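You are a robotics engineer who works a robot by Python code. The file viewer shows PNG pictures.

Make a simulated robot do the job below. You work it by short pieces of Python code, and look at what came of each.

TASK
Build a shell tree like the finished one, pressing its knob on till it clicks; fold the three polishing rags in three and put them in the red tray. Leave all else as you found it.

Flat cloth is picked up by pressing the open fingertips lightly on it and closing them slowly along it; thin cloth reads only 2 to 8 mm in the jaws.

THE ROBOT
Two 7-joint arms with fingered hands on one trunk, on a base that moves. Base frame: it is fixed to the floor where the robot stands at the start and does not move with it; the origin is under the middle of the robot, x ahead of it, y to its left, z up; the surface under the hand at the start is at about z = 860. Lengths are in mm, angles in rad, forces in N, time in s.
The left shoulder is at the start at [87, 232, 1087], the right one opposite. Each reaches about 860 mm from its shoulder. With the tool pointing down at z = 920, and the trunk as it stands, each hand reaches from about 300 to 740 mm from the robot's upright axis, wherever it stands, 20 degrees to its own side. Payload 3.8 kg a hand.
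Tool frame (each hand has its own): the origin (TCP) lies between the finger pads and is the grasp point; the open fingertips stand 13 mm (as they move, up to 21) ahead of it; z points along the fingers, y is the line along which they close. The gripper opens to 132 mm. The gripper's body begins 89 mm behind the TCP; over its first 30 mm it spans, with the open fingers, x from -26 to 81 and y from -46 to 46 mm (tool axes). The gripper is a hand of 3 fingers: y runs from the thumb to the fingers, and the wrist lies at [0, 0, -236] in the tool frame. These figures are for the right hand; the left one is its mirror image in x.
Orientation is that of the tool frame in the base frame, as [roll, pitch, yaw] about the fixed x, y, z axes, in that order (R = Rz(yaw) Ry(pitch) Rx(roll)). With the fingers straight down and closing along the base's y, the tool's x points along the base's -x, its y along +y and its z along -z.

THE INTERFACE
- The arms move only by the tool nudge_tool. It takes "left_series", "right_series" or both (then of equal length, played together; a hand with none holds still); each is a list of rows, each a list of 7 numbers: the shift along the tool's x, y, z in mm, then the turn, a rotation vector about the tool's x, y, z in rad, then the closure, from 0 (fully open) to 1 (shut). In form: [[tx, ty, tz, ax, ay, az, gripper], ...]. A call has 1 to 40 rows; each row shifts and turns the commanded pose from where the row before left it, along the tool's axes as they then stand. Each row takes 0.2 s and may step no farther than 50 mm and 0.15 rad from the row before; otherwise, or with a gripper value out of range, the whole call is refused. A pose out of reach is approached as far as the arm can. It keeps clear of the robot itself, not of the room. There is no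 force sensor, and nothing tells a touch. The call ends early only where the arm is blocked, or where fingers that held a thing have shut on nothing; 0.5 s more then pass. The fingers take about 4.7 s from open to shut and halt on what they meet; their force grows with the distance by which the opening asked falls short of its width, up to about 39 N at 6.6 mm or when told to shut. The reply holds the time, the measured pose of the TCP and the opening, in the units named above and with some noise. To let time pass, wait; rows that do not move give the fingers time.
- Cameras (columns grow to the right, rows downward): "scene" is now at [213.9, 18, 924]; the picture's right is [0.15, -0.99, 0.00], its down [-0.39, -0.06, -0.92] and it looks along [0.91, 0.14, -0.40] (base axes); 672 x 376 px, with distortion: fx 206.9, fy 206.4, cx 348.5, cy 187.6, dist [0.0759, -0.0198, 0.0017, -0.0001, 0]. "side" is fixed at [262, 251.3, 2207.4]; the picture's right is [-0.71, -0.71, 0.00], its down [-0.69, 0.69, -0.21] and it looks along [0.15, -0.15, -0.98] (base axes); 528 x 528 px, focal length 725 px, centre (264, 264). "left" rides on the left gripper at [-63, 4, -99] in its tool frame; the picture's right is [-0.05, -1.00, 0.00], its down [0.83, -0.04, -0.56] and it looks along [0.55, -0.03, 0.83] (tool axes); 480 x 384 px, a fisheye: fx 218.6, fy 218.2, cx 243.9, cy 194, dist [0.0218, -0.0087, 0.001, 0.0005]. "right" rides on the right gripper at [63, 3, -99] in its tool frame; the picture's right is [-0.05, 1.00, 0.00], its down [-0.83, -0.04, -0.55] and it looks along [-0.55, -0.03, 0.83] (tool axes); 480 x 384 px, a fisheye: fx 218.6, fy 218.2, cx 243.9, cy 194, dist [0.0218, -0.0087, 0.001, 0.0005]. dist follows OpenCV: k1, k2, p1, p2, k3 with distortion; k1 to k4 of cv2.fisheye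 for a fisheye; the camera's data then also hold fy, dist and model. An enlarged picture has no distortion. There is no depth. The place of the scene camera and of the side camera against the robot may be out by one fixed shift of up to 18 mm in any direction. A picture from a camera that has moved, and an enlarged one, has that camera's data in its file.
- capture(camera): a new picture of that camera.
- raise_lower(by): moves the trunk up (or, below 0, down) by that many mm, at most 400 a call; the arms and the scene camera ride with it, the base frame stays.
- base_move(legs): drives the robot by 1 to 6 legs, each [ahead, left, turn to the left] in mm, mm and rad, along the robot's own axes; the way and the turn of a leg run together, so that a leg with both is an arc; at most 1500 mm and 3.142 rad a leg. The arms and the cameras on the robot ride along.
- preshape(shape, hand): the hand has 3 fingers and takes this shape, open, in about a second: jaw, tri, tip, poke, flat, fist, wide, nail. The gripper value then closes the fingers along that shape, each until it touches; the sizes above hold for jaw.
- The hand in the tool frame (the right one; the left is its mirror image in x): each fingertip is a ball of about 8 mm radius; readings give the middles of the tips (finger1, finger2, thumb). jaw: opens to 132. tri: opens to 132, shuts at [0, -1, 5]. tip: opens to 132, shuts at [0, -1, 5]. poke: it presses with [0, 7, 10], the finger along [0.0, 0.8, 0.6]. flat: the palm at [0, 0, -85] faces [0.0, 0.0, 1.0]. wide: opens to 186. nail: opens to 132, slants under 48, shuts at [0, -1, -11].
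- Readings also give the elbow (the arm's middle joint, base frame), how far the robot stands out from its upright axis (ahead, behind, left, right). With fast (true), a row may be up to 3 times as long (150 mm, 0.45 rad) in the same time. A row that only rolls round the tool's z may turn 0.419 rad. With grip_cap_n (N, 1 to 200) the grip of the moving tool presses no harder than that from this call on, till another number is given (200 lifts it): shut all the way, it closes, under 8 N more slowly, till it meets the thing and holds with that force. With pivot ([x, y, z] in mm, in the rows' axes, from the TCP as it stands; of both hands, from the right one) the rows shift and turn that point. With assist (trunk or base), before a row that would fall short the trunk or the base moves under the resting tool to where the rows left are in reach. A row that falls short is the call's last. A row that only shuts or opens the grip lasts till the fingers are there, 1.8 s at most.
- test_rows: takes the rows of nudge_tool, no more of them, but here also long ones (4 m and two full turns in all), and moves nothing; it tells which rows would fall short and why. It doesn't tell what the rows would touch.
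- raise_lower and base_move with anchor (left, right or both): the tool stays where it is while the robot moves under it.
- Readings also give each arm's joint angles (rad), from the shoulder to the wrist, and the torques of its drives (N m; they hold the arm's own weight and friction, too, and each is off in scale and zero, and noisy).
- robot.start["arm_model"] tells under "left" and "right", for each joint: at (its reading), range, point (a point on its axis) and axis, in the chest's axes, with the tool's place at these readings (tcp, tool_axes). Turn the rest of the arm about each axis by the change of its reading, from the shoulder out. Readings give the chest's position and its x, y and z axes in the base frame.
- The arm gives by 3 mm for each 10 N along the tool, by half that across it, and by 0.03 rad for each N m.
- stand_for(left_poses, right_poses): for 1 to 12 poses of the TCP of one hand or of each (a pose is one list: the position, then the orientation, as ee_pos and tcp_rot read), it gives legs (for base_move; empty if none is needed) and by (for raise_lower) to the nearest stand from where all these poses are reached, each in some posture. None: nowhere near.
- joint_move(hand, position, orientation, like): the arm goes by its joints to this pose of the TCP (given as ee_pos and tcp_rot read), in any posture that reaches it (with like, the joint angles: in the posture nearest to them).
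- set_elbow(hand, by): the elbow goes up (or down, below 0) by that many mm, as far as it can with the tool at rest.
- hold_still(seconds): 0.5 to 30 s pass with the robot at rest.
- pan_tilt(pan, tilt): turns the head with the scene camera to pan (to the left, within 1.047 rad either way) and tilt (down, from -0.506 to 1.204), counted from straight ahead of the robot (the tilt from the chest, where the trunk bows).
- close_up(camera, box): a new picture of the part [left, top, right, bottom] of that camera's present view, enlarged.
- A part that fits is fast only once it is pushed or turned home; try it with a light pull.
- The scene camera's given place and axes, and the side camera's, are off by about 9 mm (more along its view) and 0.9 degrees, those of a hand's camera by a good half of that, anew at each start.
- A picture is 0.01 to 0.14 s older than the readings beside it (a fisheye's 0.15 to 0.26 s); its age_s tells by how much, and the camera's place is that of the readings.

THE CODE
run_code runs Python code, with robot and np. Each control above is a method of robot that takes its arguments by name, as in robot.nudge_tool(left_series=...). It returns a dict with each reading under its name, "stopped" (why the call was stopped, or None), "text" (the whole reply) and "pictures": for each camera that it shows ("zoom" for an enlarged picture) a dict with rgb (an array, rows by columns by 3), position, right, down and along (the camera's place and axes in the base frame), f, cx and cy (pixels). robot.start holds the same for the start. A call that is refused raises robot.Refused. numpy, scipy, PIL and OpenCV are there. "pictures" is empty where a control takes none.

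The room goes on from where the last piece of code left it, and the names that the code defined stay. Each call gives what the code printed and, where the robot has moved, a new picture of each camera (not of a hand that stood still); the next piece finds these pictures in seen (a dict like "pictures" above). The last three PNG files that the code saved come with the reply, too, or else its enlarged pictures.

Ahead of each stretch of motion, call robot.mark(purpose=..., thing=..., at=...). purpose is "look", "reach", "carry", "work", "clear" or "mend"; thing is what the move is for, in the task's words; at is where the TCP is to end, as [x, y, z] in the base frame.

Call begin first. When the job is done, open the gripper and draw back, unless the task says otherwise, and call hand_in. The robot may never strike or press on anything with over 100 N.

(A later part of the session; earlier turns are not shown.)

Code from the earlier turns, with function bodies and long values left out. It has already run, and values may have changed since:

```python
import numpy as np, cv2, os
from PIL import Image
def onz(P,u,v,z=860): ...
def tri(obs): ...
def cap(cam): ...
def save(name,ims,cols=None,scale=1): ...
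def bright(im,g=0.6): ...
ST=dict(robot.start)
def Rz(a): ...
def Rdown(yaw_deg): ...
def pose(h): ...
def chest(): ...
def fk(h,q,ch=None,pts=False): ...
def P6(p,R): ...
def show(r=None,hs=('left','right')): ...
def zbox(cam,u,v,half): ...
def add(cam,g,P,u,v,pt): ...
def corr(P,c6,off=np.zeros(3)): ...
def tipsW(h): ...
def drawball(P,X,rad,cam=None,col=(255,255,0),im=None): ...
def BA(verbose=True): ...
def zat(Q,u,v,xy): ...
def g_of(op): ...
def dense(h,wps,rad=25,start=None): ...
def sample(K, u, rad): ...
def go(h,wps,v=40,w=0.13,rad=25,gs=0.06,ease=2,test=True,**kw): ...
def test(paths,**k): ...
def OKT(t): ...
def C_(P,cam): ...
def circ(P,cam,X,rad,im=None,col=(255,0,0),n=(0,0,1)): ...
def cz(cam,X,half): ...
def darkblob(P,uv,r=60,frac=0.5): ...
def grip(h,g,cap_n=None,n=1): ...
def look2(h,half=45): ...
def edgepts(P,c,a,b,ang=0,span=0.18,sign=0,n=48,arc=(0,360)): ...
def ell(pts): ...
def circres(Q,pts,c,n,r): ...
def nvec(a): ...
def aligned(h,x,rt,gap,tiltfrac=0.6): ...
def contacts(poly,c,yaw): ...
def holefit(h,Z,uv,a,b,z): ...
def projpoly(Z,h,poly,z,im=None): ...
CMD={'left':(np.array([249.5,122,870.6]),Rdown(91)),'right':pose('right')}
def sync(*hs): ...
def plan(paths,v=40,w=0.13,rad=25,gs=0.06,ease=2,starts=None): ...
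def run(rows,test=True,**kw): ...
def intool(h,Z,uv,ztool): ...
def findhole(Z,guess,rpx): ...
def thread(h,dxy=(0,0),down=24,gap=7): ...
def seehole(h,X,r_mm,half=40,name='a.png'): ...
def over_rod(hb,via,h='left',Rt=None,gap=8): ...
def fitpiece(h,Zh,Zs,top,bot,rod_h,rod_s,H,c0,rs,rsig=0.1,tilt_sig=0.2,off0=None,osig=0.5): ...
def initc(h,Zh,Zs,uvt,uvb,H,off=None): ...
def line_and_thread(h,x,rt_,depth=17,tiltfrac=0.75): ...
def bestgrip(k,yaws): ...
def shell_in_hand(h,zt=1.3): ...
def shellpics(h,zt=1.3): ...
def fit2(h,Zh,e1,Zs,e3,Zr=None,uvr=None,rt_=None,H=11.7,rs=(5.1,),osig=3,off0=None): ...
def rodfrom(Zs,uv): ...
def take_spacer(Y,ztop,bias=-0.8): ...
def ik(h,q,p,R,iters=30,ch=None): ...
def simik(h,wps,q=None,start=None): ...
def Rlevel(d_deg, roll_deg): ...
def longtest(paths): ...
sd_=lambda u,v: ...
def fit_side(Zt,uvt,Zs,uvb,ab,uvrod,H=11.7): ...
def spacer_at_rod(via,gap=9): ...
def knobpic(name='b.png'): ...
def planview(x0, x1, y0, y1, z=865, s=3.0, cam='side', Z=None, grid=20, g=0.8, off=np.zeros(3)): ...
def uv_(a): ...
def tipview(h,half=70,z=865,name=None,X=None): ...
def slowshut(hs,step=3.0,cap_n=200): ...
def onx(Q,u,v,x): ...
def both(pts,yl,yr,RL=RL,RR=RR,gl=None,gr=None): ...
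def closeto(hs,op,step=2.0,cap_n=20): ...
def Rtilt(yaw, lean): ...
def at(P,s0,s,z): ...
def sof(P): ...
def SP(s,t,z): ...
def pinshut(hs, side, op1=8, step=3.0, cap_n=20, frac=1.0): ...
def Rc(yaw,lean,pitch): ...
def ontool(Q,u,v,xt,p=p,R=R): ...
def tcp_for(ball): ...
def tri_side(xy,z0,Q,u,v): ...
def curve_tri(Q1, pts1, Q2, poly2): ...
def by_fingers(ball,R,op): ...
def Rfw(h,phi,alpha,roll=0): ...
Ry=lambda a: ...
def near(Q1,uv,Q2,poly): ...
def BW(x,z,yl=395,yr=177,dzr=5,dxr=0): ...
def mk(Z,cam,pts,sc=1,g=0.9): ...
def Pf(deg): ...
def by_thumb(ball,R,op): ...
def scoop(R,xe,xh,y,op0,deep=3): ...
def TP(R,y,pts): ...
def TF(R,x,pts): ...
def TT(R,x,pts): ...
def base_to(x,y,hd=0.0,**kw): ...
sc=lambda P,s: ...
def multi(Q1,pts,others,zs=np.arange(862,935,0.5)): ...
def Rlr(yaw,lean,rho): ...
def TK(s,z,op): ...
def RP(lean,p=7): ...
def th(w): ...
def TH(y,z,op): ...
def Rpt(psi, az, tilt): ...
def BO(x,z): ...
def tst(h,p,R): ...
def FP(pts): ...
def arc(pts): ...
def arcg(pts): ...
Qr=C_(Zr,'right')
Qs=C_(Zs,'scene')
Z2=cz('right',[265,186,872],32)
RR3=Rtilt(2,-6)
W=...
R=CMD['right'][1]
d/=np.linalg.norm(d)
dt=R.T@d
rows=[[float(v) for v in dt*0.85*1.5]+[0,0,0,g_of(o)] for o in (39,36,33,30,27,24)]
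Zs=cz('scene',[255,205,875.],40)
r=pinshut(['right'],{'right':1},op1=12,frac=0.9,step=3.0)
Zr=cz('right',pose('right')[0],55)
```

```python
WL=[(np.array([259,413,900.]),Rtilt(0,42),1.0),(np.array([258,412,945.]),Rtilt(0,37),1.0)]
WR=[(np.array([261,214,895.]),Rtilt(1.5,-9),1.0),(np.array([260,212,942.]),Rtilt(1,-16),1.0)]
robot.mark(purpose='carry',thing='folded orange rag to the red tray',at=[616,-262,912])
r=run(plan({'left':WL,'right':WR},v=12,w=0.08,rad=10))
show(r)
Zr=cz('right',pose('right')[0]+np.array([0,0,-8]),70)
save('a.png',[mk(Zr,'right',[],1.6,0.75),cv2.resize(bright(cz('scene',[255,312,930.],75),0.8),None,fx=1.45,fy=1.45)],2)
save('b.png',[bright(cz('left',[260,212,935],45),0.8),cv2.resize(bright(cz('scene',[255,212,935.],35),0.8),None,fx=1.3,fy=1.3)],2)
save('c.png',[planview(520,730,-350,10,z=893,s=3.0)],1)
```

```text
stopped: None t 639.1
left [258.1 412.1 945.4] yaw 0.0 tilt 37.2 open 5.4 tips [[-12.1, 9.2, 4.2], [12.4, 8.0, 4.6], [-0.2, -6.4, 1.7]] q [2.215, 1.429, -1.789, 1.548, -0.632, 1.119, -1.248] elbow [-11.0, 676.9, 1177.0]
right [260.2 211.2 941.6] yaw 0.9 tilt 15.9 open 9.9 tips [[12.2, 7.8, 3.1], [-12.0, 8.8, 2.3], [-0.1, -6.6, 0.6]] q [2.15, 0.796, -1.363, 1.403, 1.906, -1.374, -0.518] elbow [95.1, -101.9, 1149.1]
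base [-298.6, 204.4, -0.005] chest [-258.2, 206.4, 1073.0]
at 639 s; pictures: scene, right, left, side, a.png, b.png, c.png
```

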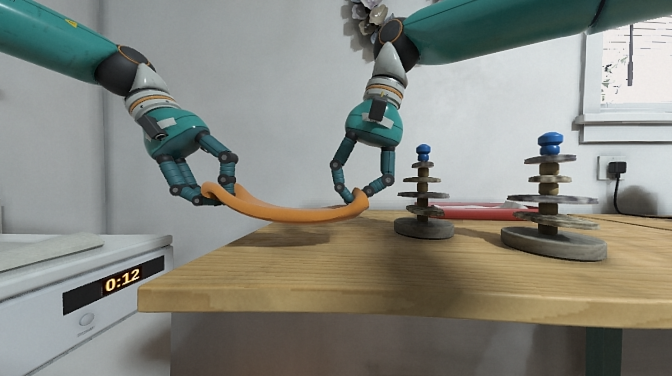

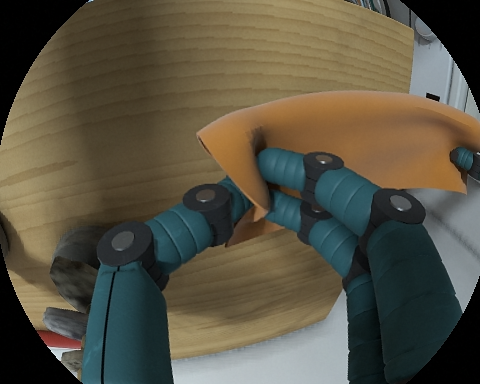

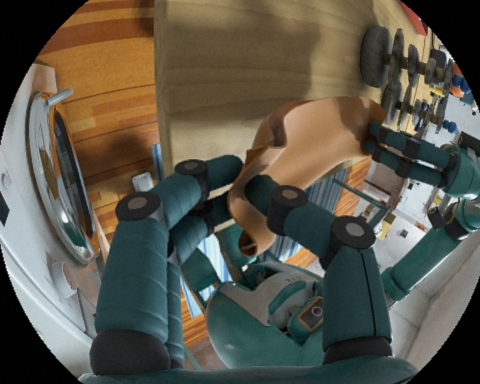

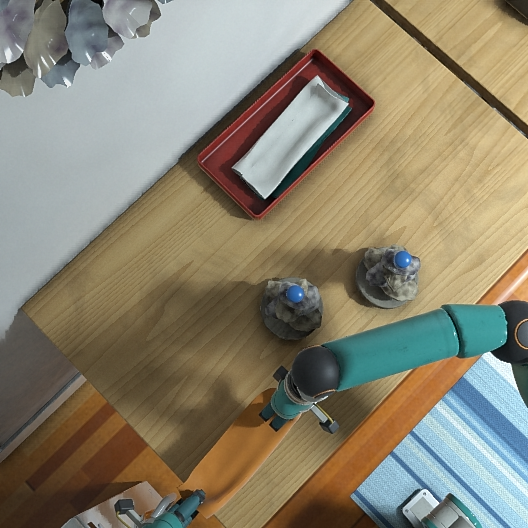

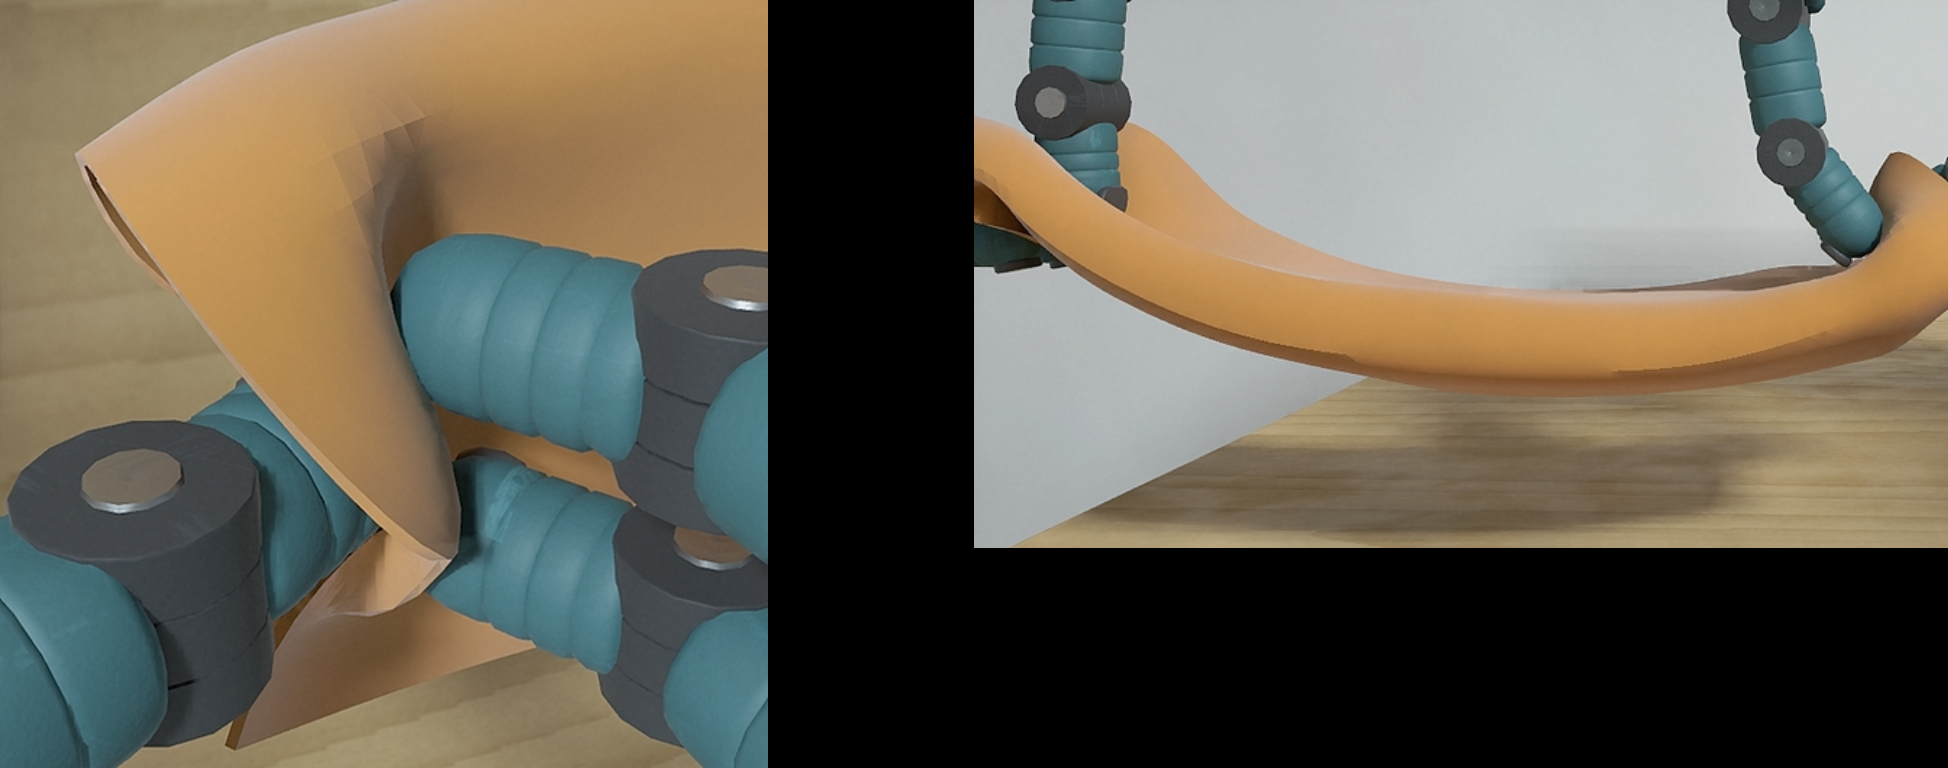

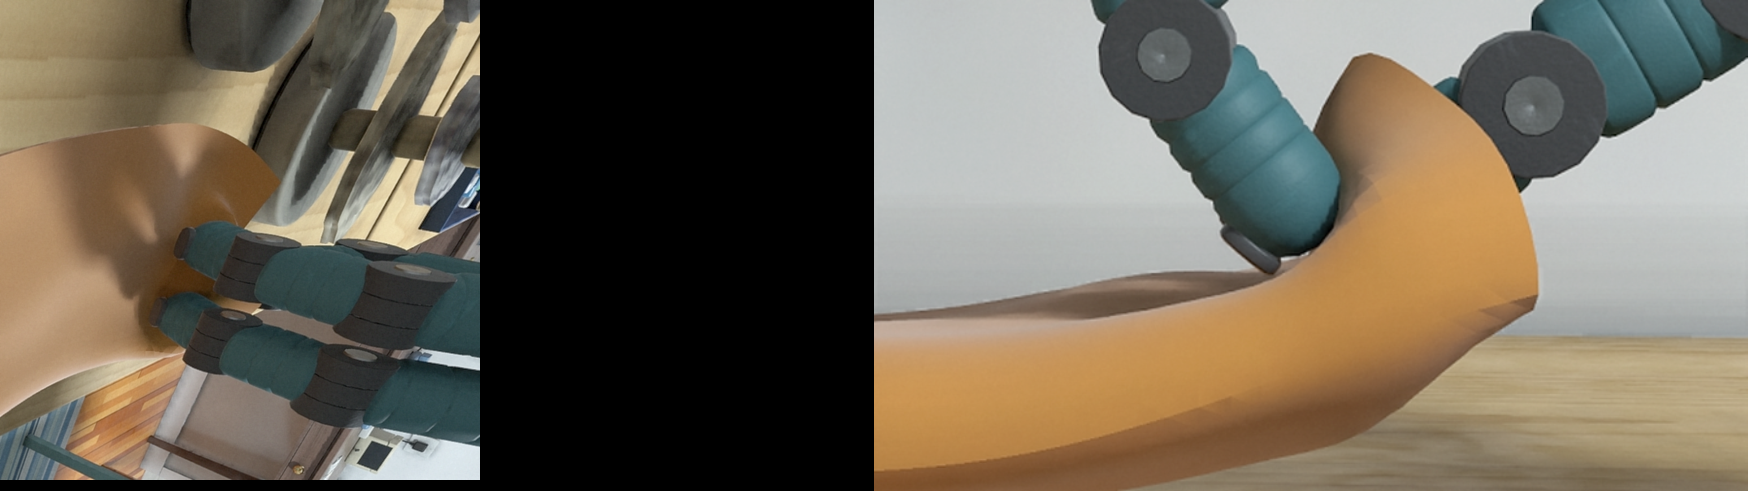

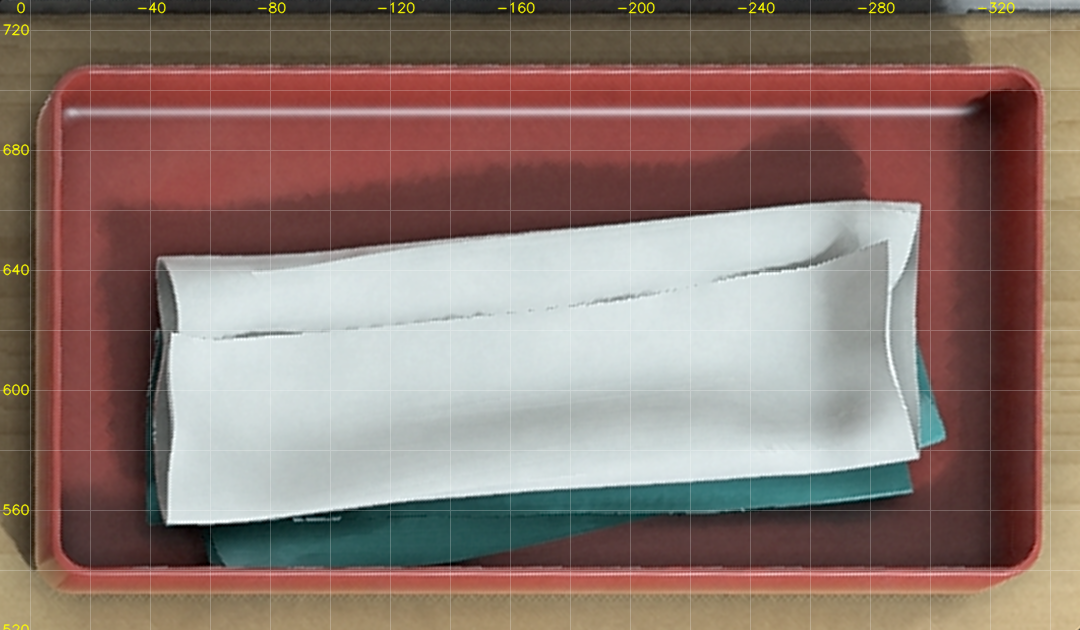

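```python
Za=cz('side',[570,-110,880],44); Zb=cz('side',[590,-250,880],44)
save('a.png',[bright(Za,0.55),bright(Zb,0.55)],2,1.8)
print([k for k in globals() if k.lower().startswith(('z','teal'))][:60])
import os; print(sorted(os.listdir('.'))[:80])
```

```text
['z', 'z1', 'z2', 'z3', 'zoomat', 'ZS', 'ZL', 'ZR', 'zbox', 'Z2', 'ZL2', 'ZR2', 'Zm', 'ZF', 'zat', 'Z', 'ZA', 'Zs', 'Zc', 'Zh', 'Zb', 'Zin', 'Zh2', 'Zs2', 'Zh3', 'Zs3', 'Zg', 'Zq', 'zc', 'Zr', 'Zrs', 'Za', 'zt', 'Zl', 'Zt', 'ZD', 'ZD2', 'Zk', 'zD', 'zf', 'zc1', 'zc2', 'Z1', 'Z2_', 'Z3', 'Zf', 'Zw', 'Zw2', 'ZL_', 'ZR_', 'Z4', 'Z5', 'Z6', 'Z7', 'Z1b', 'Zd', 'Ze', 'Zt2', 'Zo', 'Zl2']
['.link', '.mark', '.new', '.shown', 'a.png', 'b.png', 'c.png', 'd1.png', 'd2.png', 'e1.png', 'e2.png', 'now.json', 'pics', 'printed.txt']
at 639 s; pictures: a.png
```

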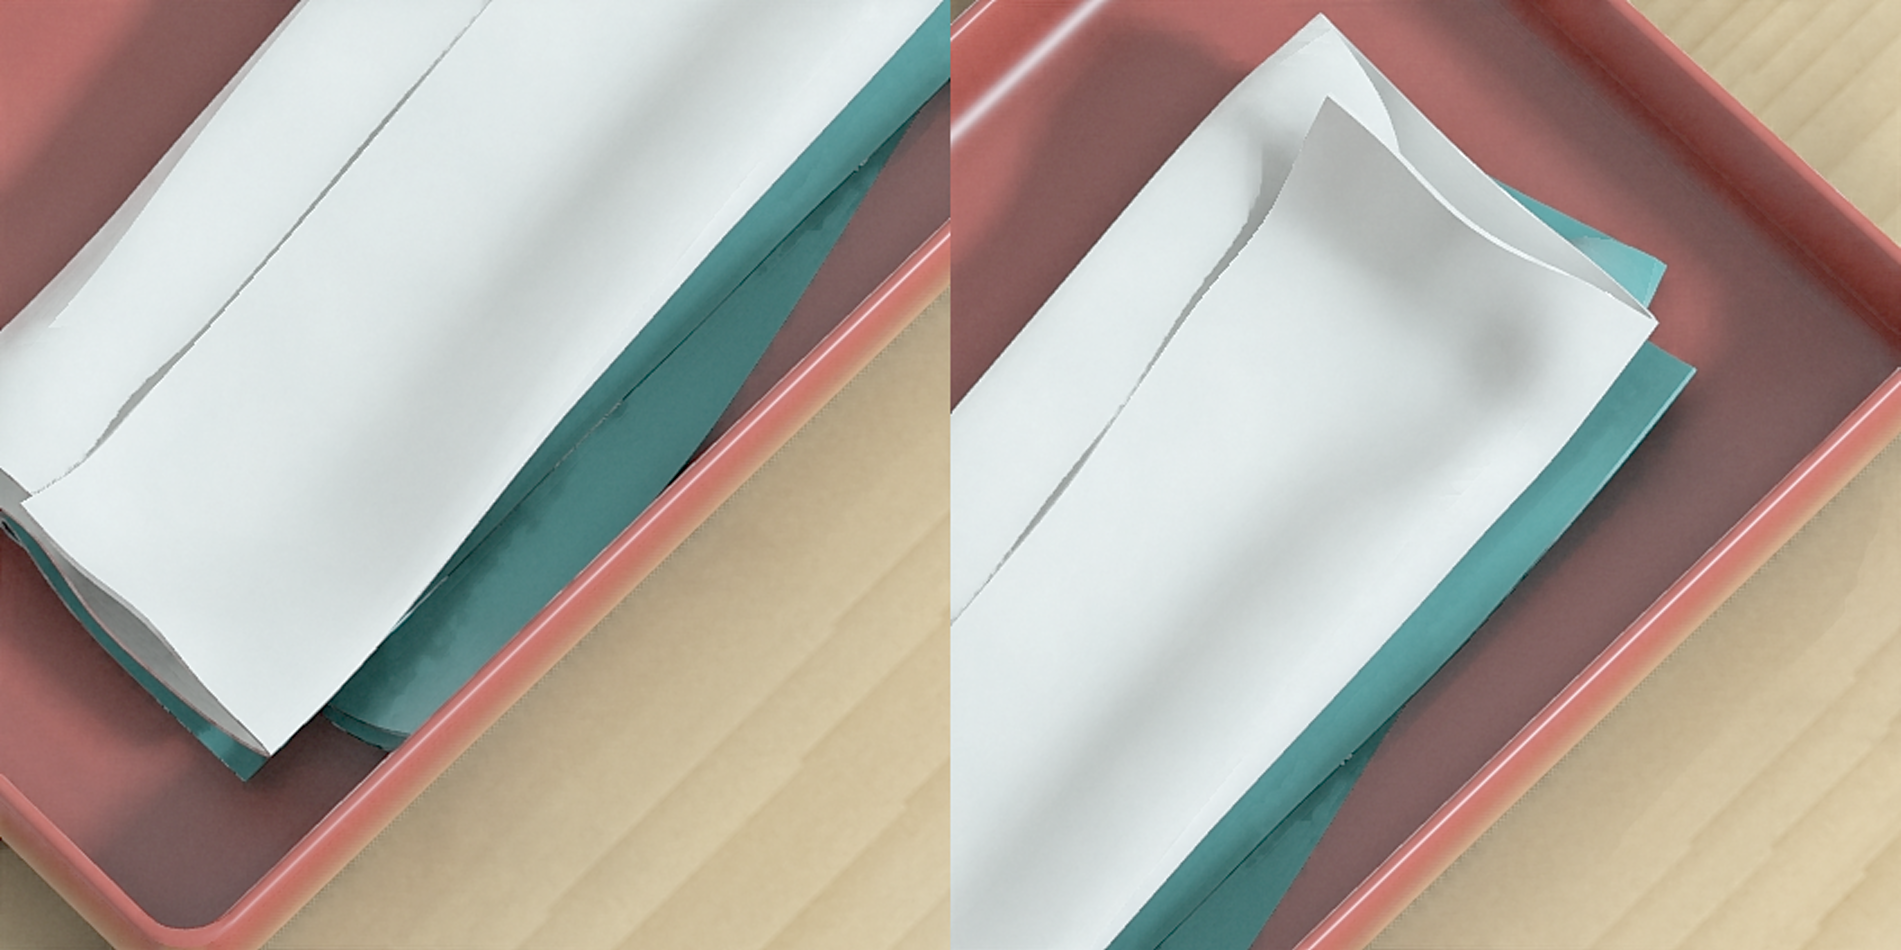

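```python
ims=[]
for k in ['Zt','Zt2','Z1','Z2_','Z3','Zf','Z4','Z5','Z6','Z7','Z1b','Zd','Ze','Zo','Zw','Zw2']:
    v=globals()[k]
    if isinstance(v,dict) and 'rgb' in v:
        im=cv2.resize(bright(v,0.7),(480,480)); cv2.putText(im,k,(5,20),0,.7,(255,255,0),2); ims.append(im)
save('a.png',ims,4)
L=sorted(os.listdir('pics')); print(len(L),L[:10],L[-10:])
```

```text
3652 ['000_left.json', '000_left.png', '000_right.json', '000_right.png', '000_scene.json', '000_scene.png', '000_side.json', '000_side.png', '001_left.json', '001_left.png'] ['995_left.json', '995_left.png', '996_zoom.json', '996_zoom.png', '997_right.json', '997_right.png', '998_zoom.json', '998_zoom.png', '999_left.json', '999_left.png']
at 639 s; pictures: a.png
```

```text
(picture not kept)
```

```python
S=sorted([f for f in os.listdir('pics') if f.endswith('_side.png')],key=lambda f:int(f.split('_')[0]))
print(len(S))
prev=None; keep=[]
for f in S:
    im=np.array(Image.open('pics/'+f).convert('RGB'))
    if im.shape[0]!=528: continue
    c=im[40:230,190:380].astype(float); s=cv2.resize(c,(38,38),interpolation=cv2.INTER_AREA)
    if prev is None or np.abs(s-prev).max()>60:
        keep.append((f,im[40:230,190:380])); prev=s
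print(len(keep))
ims=[]
for f,c in keep[:48]:
    c=cv2.resize(bright(c,0.7),(240,240),interpolation=cv2.INTER_CUBIC); cv2.putText(c,f.split('_')[0],(5,20),0,.6,(255,255,0),2); ims.append(c)
save('a.png',ims,8)
```

```text
282
55
at 639 s; pictures: a.png
```

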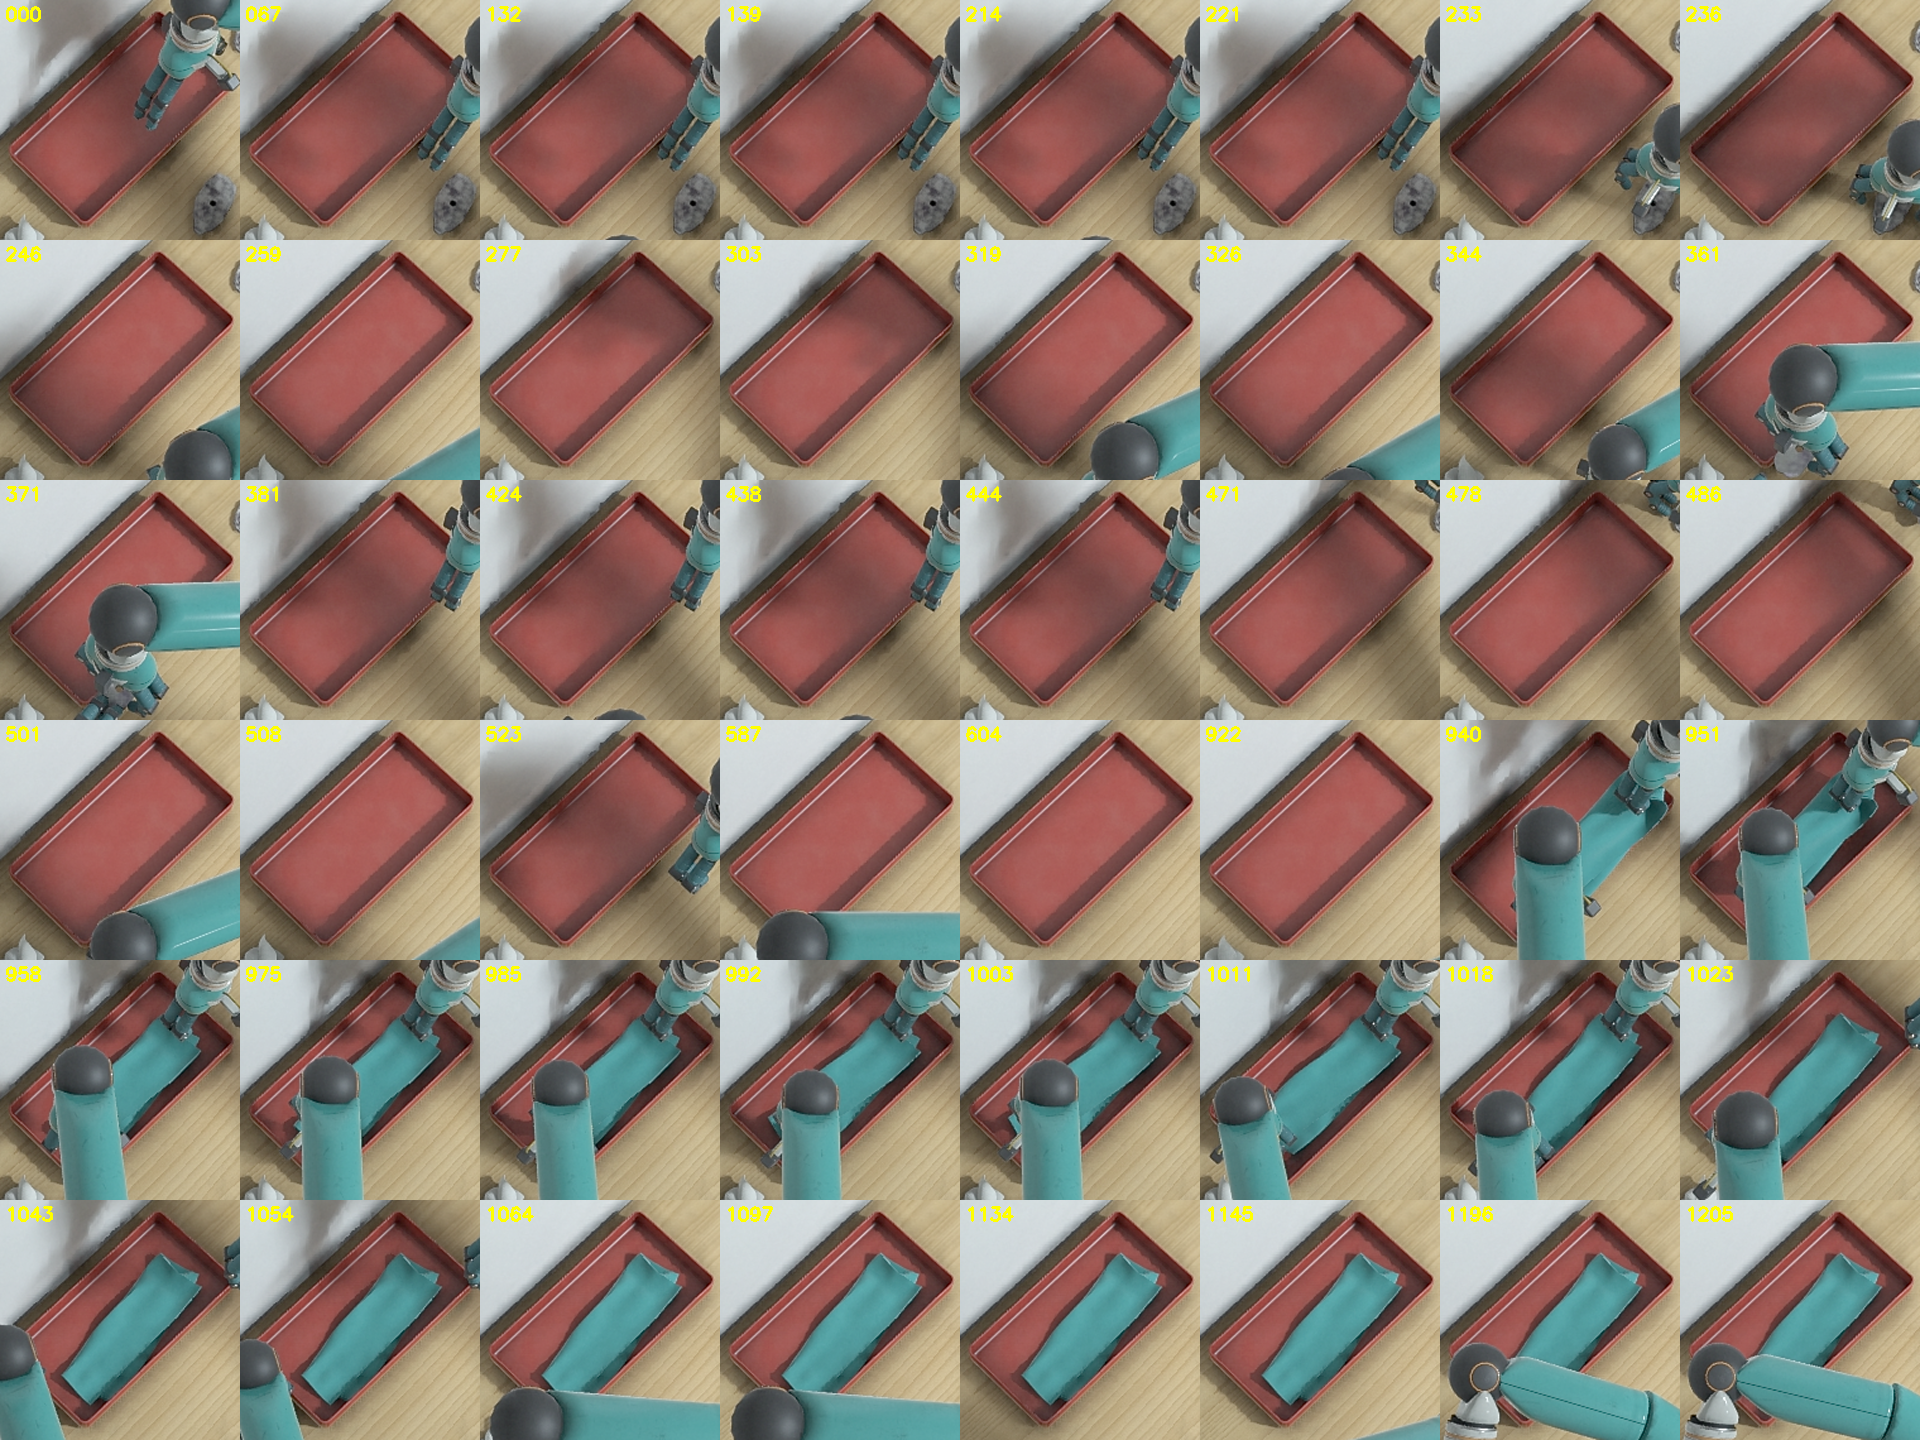

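```python
A=sorted([f for f in os.listdir('pics') if f.endswith('.png') and 1010<=int(f.split('_')[0])<=1075],key=lambda f:int(f.split('_')[0]))
ims=[]
for f in A:
    if 'zoom' in f:
        im=np.array(Image.open('pics/'+f).convert('RGB')); h,w=im.shape[:2]; s=390/max(h,w)
        c=cv2.resize(bright(im,0.65),None,fx=s,fy=s,interpolation=cv2.INTER_AREA); cv2.putText(c,f.split('_')[0],(5,20),0,.6,(255,255,0),2); ims.append(c)
print(len(ims)); save('a.png',ims[:25],5)
```

```text
21
at 639 s; pictures: a.png
```

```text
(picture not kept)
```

```python
import json
def load(n):
    f=[a for a in os.listdir('pics') if a.startswith('%d_'%n) and a.endswith('.png')][0]
    J=json.load(open('pics/'+f[:-4]+'.json')); P={k:(np.array(v) if isinstance(v,list) else v) for k,v in J.items()}
    P['rgb']=np.array(Image.open('pics/'+f).convert('RGB')); return P
P=load(1134); print({k:v for k,v in P.items() if k!='rgb'})
a=planview(510,730,-350,10,z=872,s=2.6,Z=P,g=0.6)
b=planview(510,730,-350,10,z=872,s=2.6,Z=load(1024),g=0.6)
save('a.png',[a,b],2)
save('b.png',[bright(load(1028),0.6),bright(load(1015),0.6)],2,2)
```

```text
{'position': array([ 262. ,  251.3, 2207.4]), 'right': array([-0.7, -0.7,  0. ]), 'down': array([-0.7,  0.7, -0.2]), 'along': array([ 0.2, -0.2, -1. ]), 'f': 725.3, 'cx': 264.0, 'cy': 264.0, 'age_s': 0.091}
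at 639 s; pictures: a.png, b.png
```

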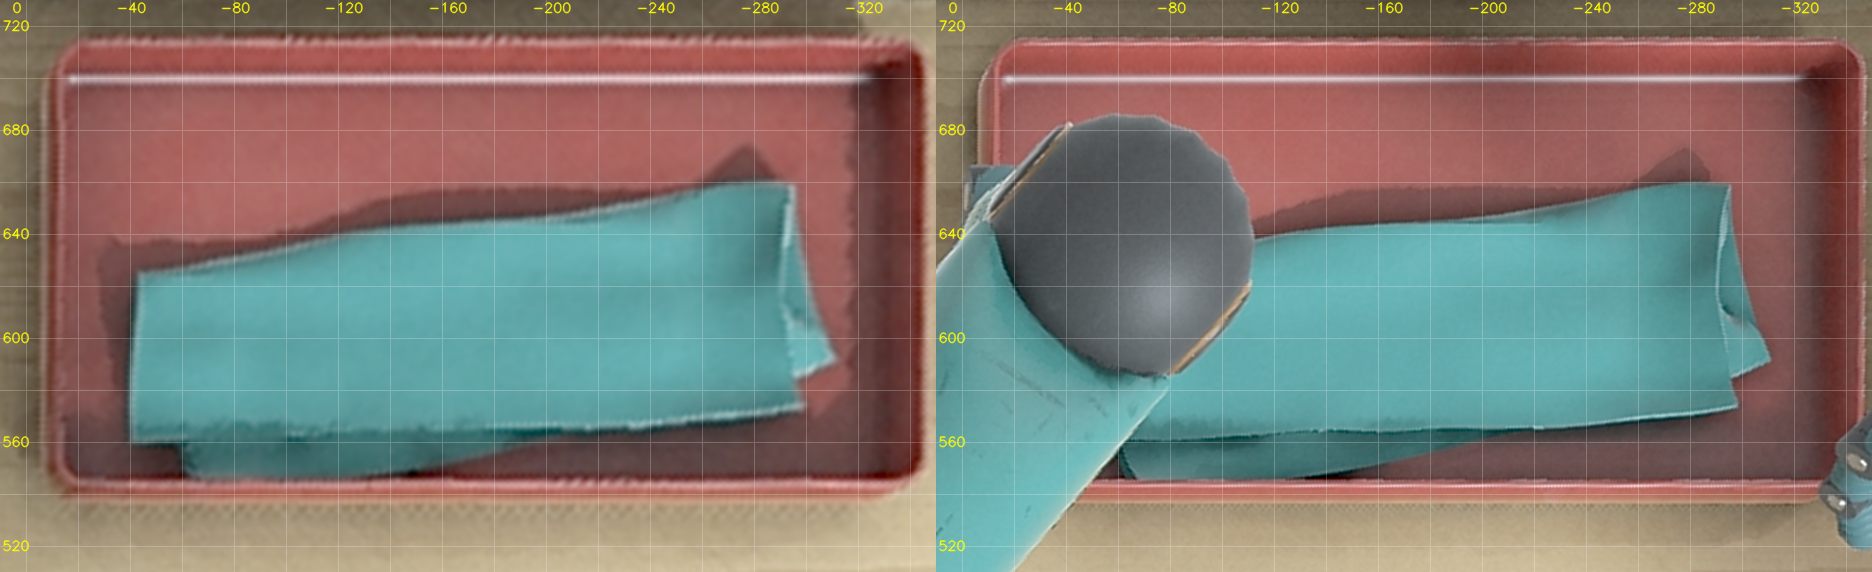

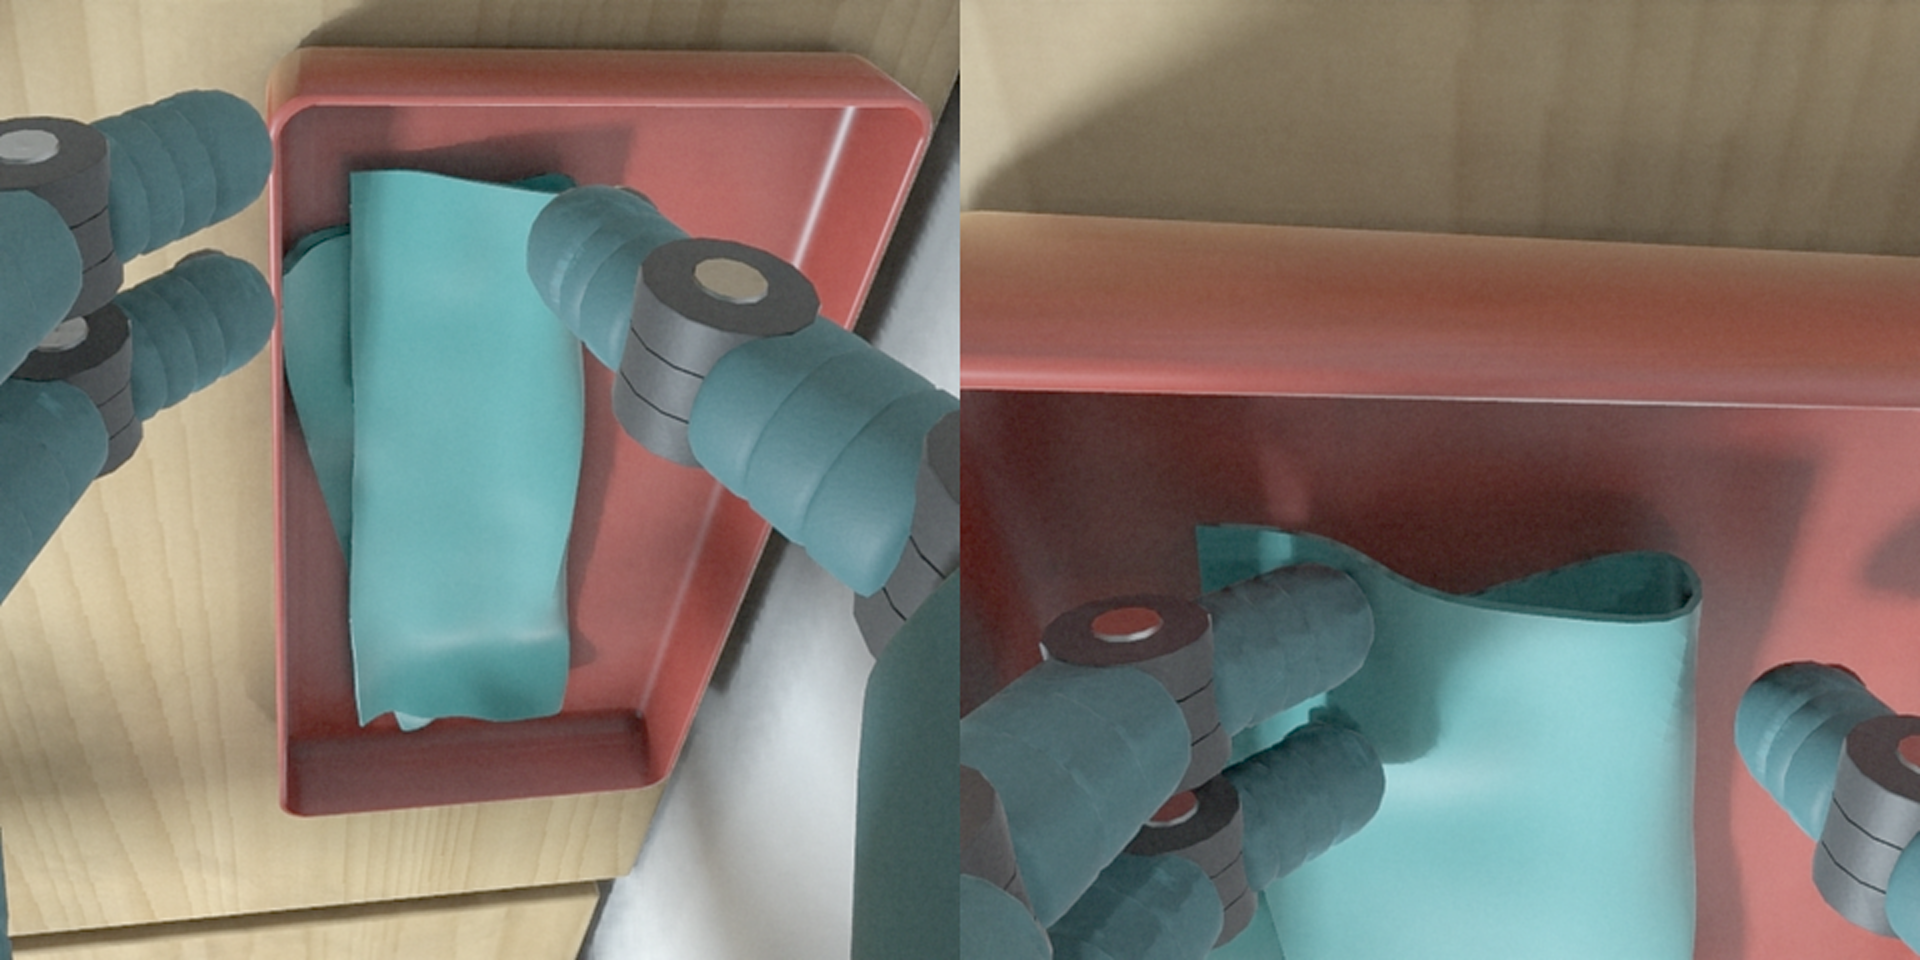

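```python
WL=[(np.array([255,411,1040.]),Rtilt(0,33),1.0),(np.array([250,410,1135.]),Rtilt(0,30),1.0)]
WR=[(np.array([257,210,1037.]),Rtilt(0.5,-20),1.0),(np.array([252,209,1132.]),Rtilt(0,-22),1.0)]
longtest({'left':WL,'right':WR})
robot.mark(purpose='carry',thing='folded orange rag to the red tray',at=[620,-268,916])
r=run(plan({'left':WL,'right':WR},v=26,w=0.08,rad=20))
show(r)
assert r['stopped'] is None and ST['right_opening']>5 and ST['left_opening']>3.5
r=base_to(-52,-205)
show(r)
```

```text
every row is in reach
left fingertips at the last pose, as now bent (base frame): [[262.0, 417.0, 1127.0], [238.0, 415.0, 1128.0], [250.0, 403.0, 1137.0]]
right fingertips at the last pose, as now bent (base frame): [[240.0, 217.0, 1132.0], [264.0, 218.0, 1132.0], [252.0, 202.0, 1128.0]]
stopped: None t 641.5
left [ 249.5  410.7 1135.7] yaw -0.3 tilt 30.1 open 5.4 tips [[-12.1, 9.2, 4.2], [12.4, 8.0, 4.6], [-0.2, -6.4, 1.7]] q [2.564, 1.325, -1.709, 1.276, -0.677, 1.581, -1.018] elbow [-12.0, 639.0, 1246.0]
right [ 252.3  208.  1131.9] yaw 0.0 tilt 21.9 open 9.9 tips [[12.2, 7.8, 3.1], [-12.0, 8.8, 2.3], [-0.1, -6.6, 0.6]] q [2.407, 0.798, -1.237, 1.131, 2.1, -1.646, -0.569] elbow [72.1, -84.0, 1228.8]
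base [-298.6, 204.4, -0.005] chest [-258.4, 206.4, 1073.2]
stopped: None t 645.9
left [ 488.    22.1 1135. ] yaw 0.6 tilt 30.1 open 5.4 tips [[-12.1, 9.2, 4.2], [12.4, 8.0, 4.6], [-0.2, -6.4, 1.7]] q [2.564, 1.326, -1.709, 1.276, -0.677, 1.581, -1.018] elbow [222.9, 247.0, 1245.9]
right [ 493.3 -180.1 1131.7] yaw 0.8 tilt 21.9 open 9.9 tips [[12.2, 7.8, 3.1], [-12.0, 8.8, 2.3], [-0.1, -6.6, 0.6]] q [2.407, 0.799, -1.236, 1.134, 2.1, -1.646, -0.565] elbow [318.0, -476.1, 1229.1]
base [-62.9, -191.3, 0.01] chest [-16.8, -190.1, 1073.6]
at 646 s; pictures: scene, right, left, side
```

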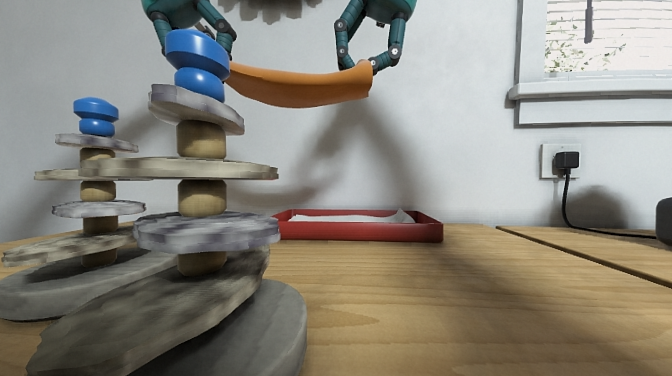

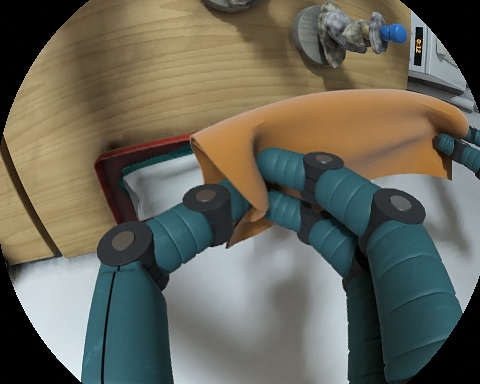

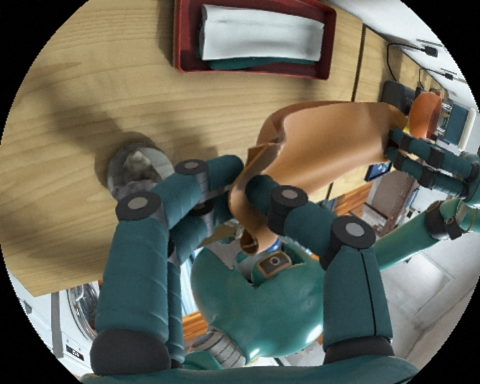

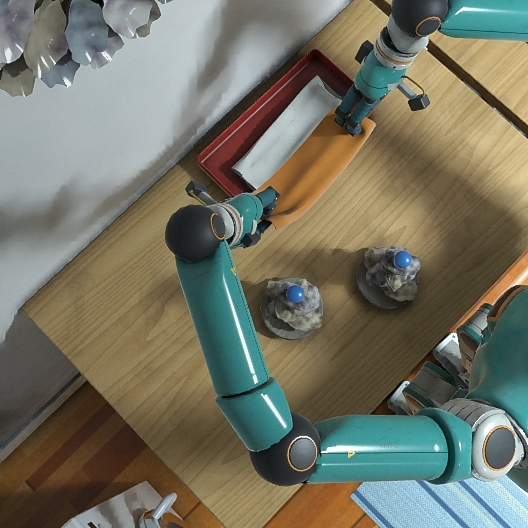

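```python
WL=[(np.array([555,-22,1100.]),Rc(1,27,3),1.0),(np.array([597,-55,1015.]),Rc(3,24,5),1.0),(np.array([605,-60,955.]),Rc(3,22,6),1.0)]
WR=[(np.array([563,-224,1098.]),Rc(1,-19,3),1.0),(np.array([609,-257,1015.]),Rc(3,-16,5),1.0),(np.array([619,-263,955.]),Rc(3,-15,6),1.0)]
WL2=[(np.array([606,-61,915.]),Rc(3,19,6),1.0)]; WR2=[(np.array([620,-268,917.]),Rc(3,-11,6),1.0)]
longtest({'left':WL+WL2,'right':WR+WR2})
q=simik('left',WL+WL2); print(fk('left',q,pts=True)[2]); simik('right',WR+WR2)
Qs=C_(cap('scene'),'scene'); Zs=cz('scene',[600,-170,900],100); Qs=C_(Zs,'scene')
Zl=cz('left',[610,-170,890],60)
save('a.png',[mk(Zs,'scene',[[546,-13,897],[546,-330,897],[702,-330,897]],1.6,0.8),mk(Zl,'left',[[546,-13,897],[546,-330,897],[702,-330,897],[702,-13,897]],1.6,0.8)],2,0.9)
```

```text
every row is in reach
left fingertips at the last pose, as now bent (base frame): [[618.0, -52.0, 909.0], [594.0, -55.0, 908.0], [606.0, -68.0, 916.0]]
right fingertips at the last pose, as now bent (base frame): [[608.0, -260.0, 914.0], [632.0, -258.0, 917.0], [621.0, -275.0, 915.0]]
   [2.49, 1.1, -1.73, 1.07, -0.73, 1.5, -1.08] err 0.000 elbow [ 271.1  190.8 1240.1]
   [2.37, 0.98, -1.77, 1.06, -0.79, 1.3, -1.07] err 0.000 elbow [ 301.   163.5 1210.2]
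   [2.3, 0.96, -1.8, 1.12, -0.84, 1.18, -1.06] err 0.000 elbow [ 310.2  161.6 1189.2]
   [2.26, 0.93, -1.84, 1.14, -0.89, 1.12, -1.03] err 0.000 elbow [ 317.   155.1 1177.1]
[array([  -0.8,  -16. , 1064.6]), array([  27. ,   43.4, 1086. ]), array([ 109.5,   83.8, 1116.4]), array([ 317. ,  155.1, 1177.1]), array([ 411.9,  124.8, 1172.8]), array([ 578.6,   15.9, 1136.8]), array([ 585. ,   -2. , 1085.2])]
   [2.36, 0.75, -1.3, 0.9, 2.01, -1.66, -0.82] err 0.000 elbow [ 326.9 -464.5 1212.9]
   [2.24, 0.74, -1.35, 0.84, 1.93, -1.56, -0.99] err 0.000 elbow [ 340.4 -467.5 1172.9]
   [2.14, 0.75, -1.37, 0.91, 1.88, -1.45, -0.99] err 0.000 elbow [ 345.3 -479.  1144.6]
   [2.11, 0.73, -1.42, 0.94, 1.83, -1.42, -0.96] err 0.000 elbow [ 348.  -476.3 1131.5]
at 646 s; pictures: scene, side, a.png
```

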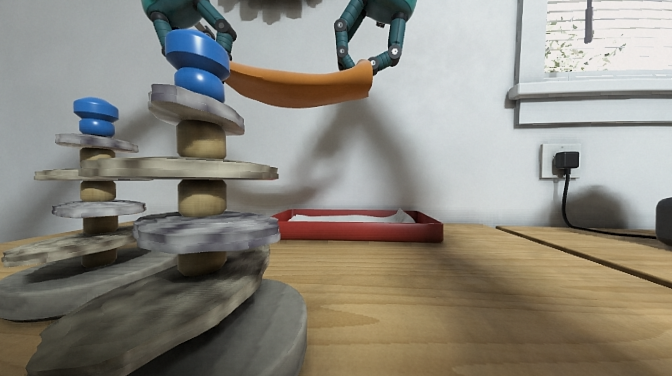

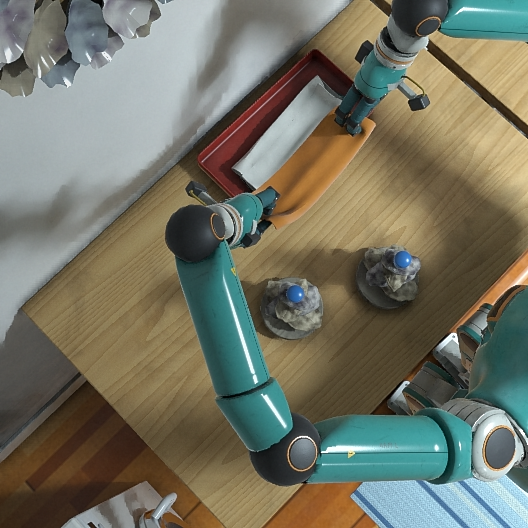

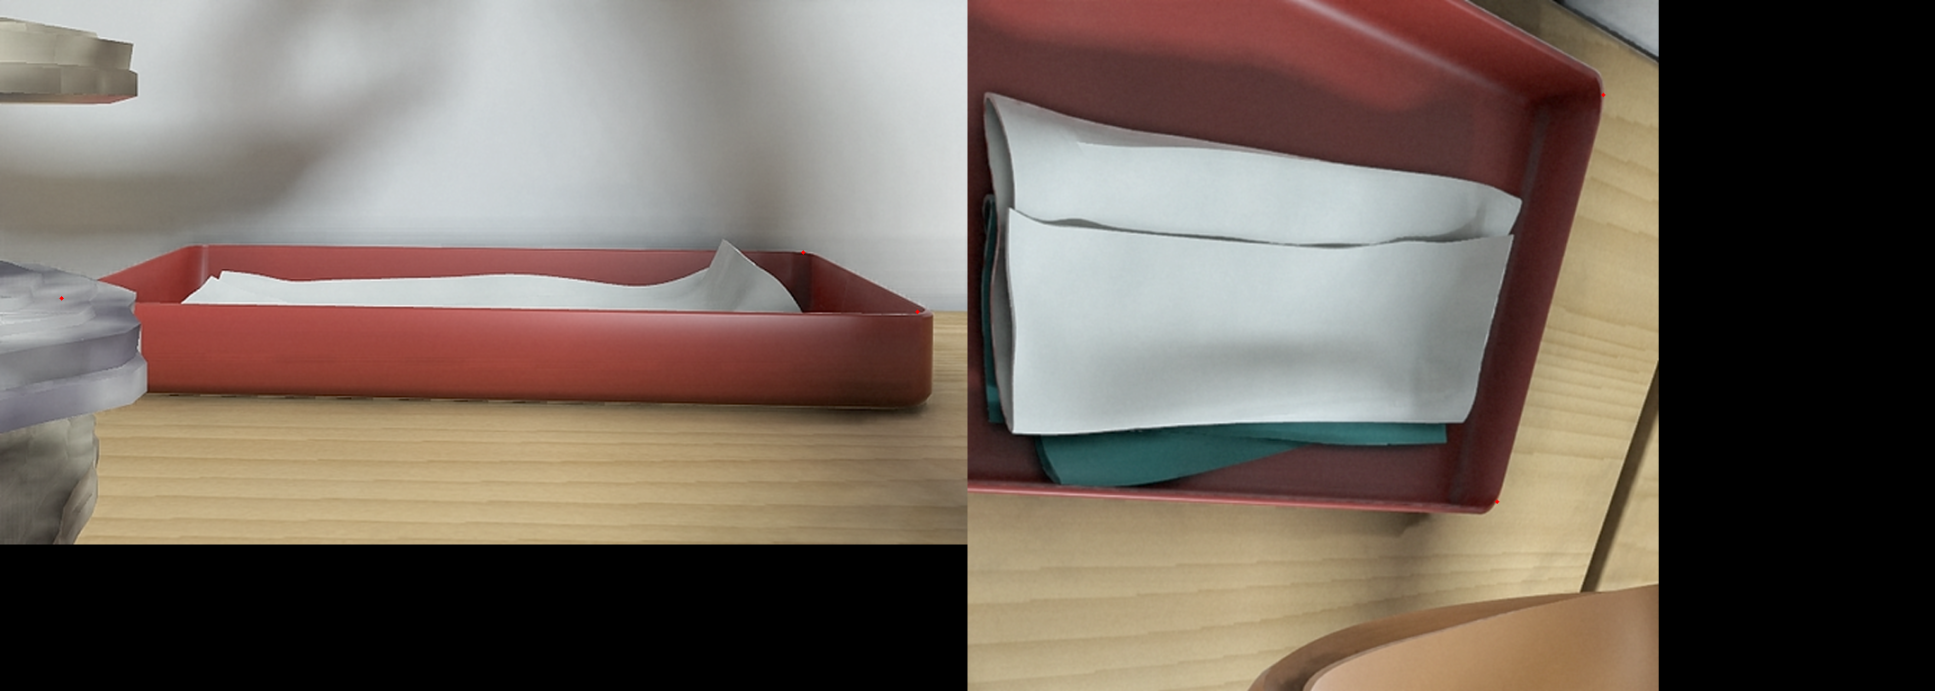

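```python
WL=[(np.array([555,-22,1100.]),Rc(1,27,3),1.0),(np.array([597,-55,1015.]),Rc(3,24,5),1.0),(np.array([605,-60,945.]),Rc(3,22,6),1.0)]
WR=[(np.array([563,-224,1098.]),Rc(1,-19,3),1.0),(np.array([609,-257,1015.]),Rc(3,-16,5),1.0),(np.array([619,-263,943.]),Rc(3,-15,6),1.0)]
r=run(plan({'left':WL,'right':WR},v=24,w=0.08,rad=40))
show(r)
Zs=cz('scene',[610,-170,910],110)
save('a.png',[bright(Zs,0.8)],1,2.4)
save('c.png',[planview(520,730,-350,10,z=912,s=3.0)],1)
```

```text
stopped: None t 649.0
left [604.6 -60.1 944.8] yaw 2.8 tilt 23.2 open 5.4 tips [[-12.1, 9.2, 4.2], [12.4, 8.0, 4.6], [-0.2, -6.4, 1.7]] q [2.271, 0.963, -1.777, 1.122, -0.859, 1.169, -1.056] elbow [311.9, 163.9, 1182.0]
right [ 619.5 -263.   943. ] yaw 3.1 tilt 15.8 open 9.5 tips [[12.2, 7.8, 3.1], [-12.0, 8.8, 2.3], [0.5, -5.7, 1.0]] q [2.112, 0.752, -1.337, 0.93, 1.841, -1.447, -0.979] elbow [347.0, -482.1, 1135.0]
base [-62.9, -191.4, 0.01] chest [-16.7, -189.9, 1073.4]
at 649 s; pictures: scene, right, left, side, a.png, c.png
```

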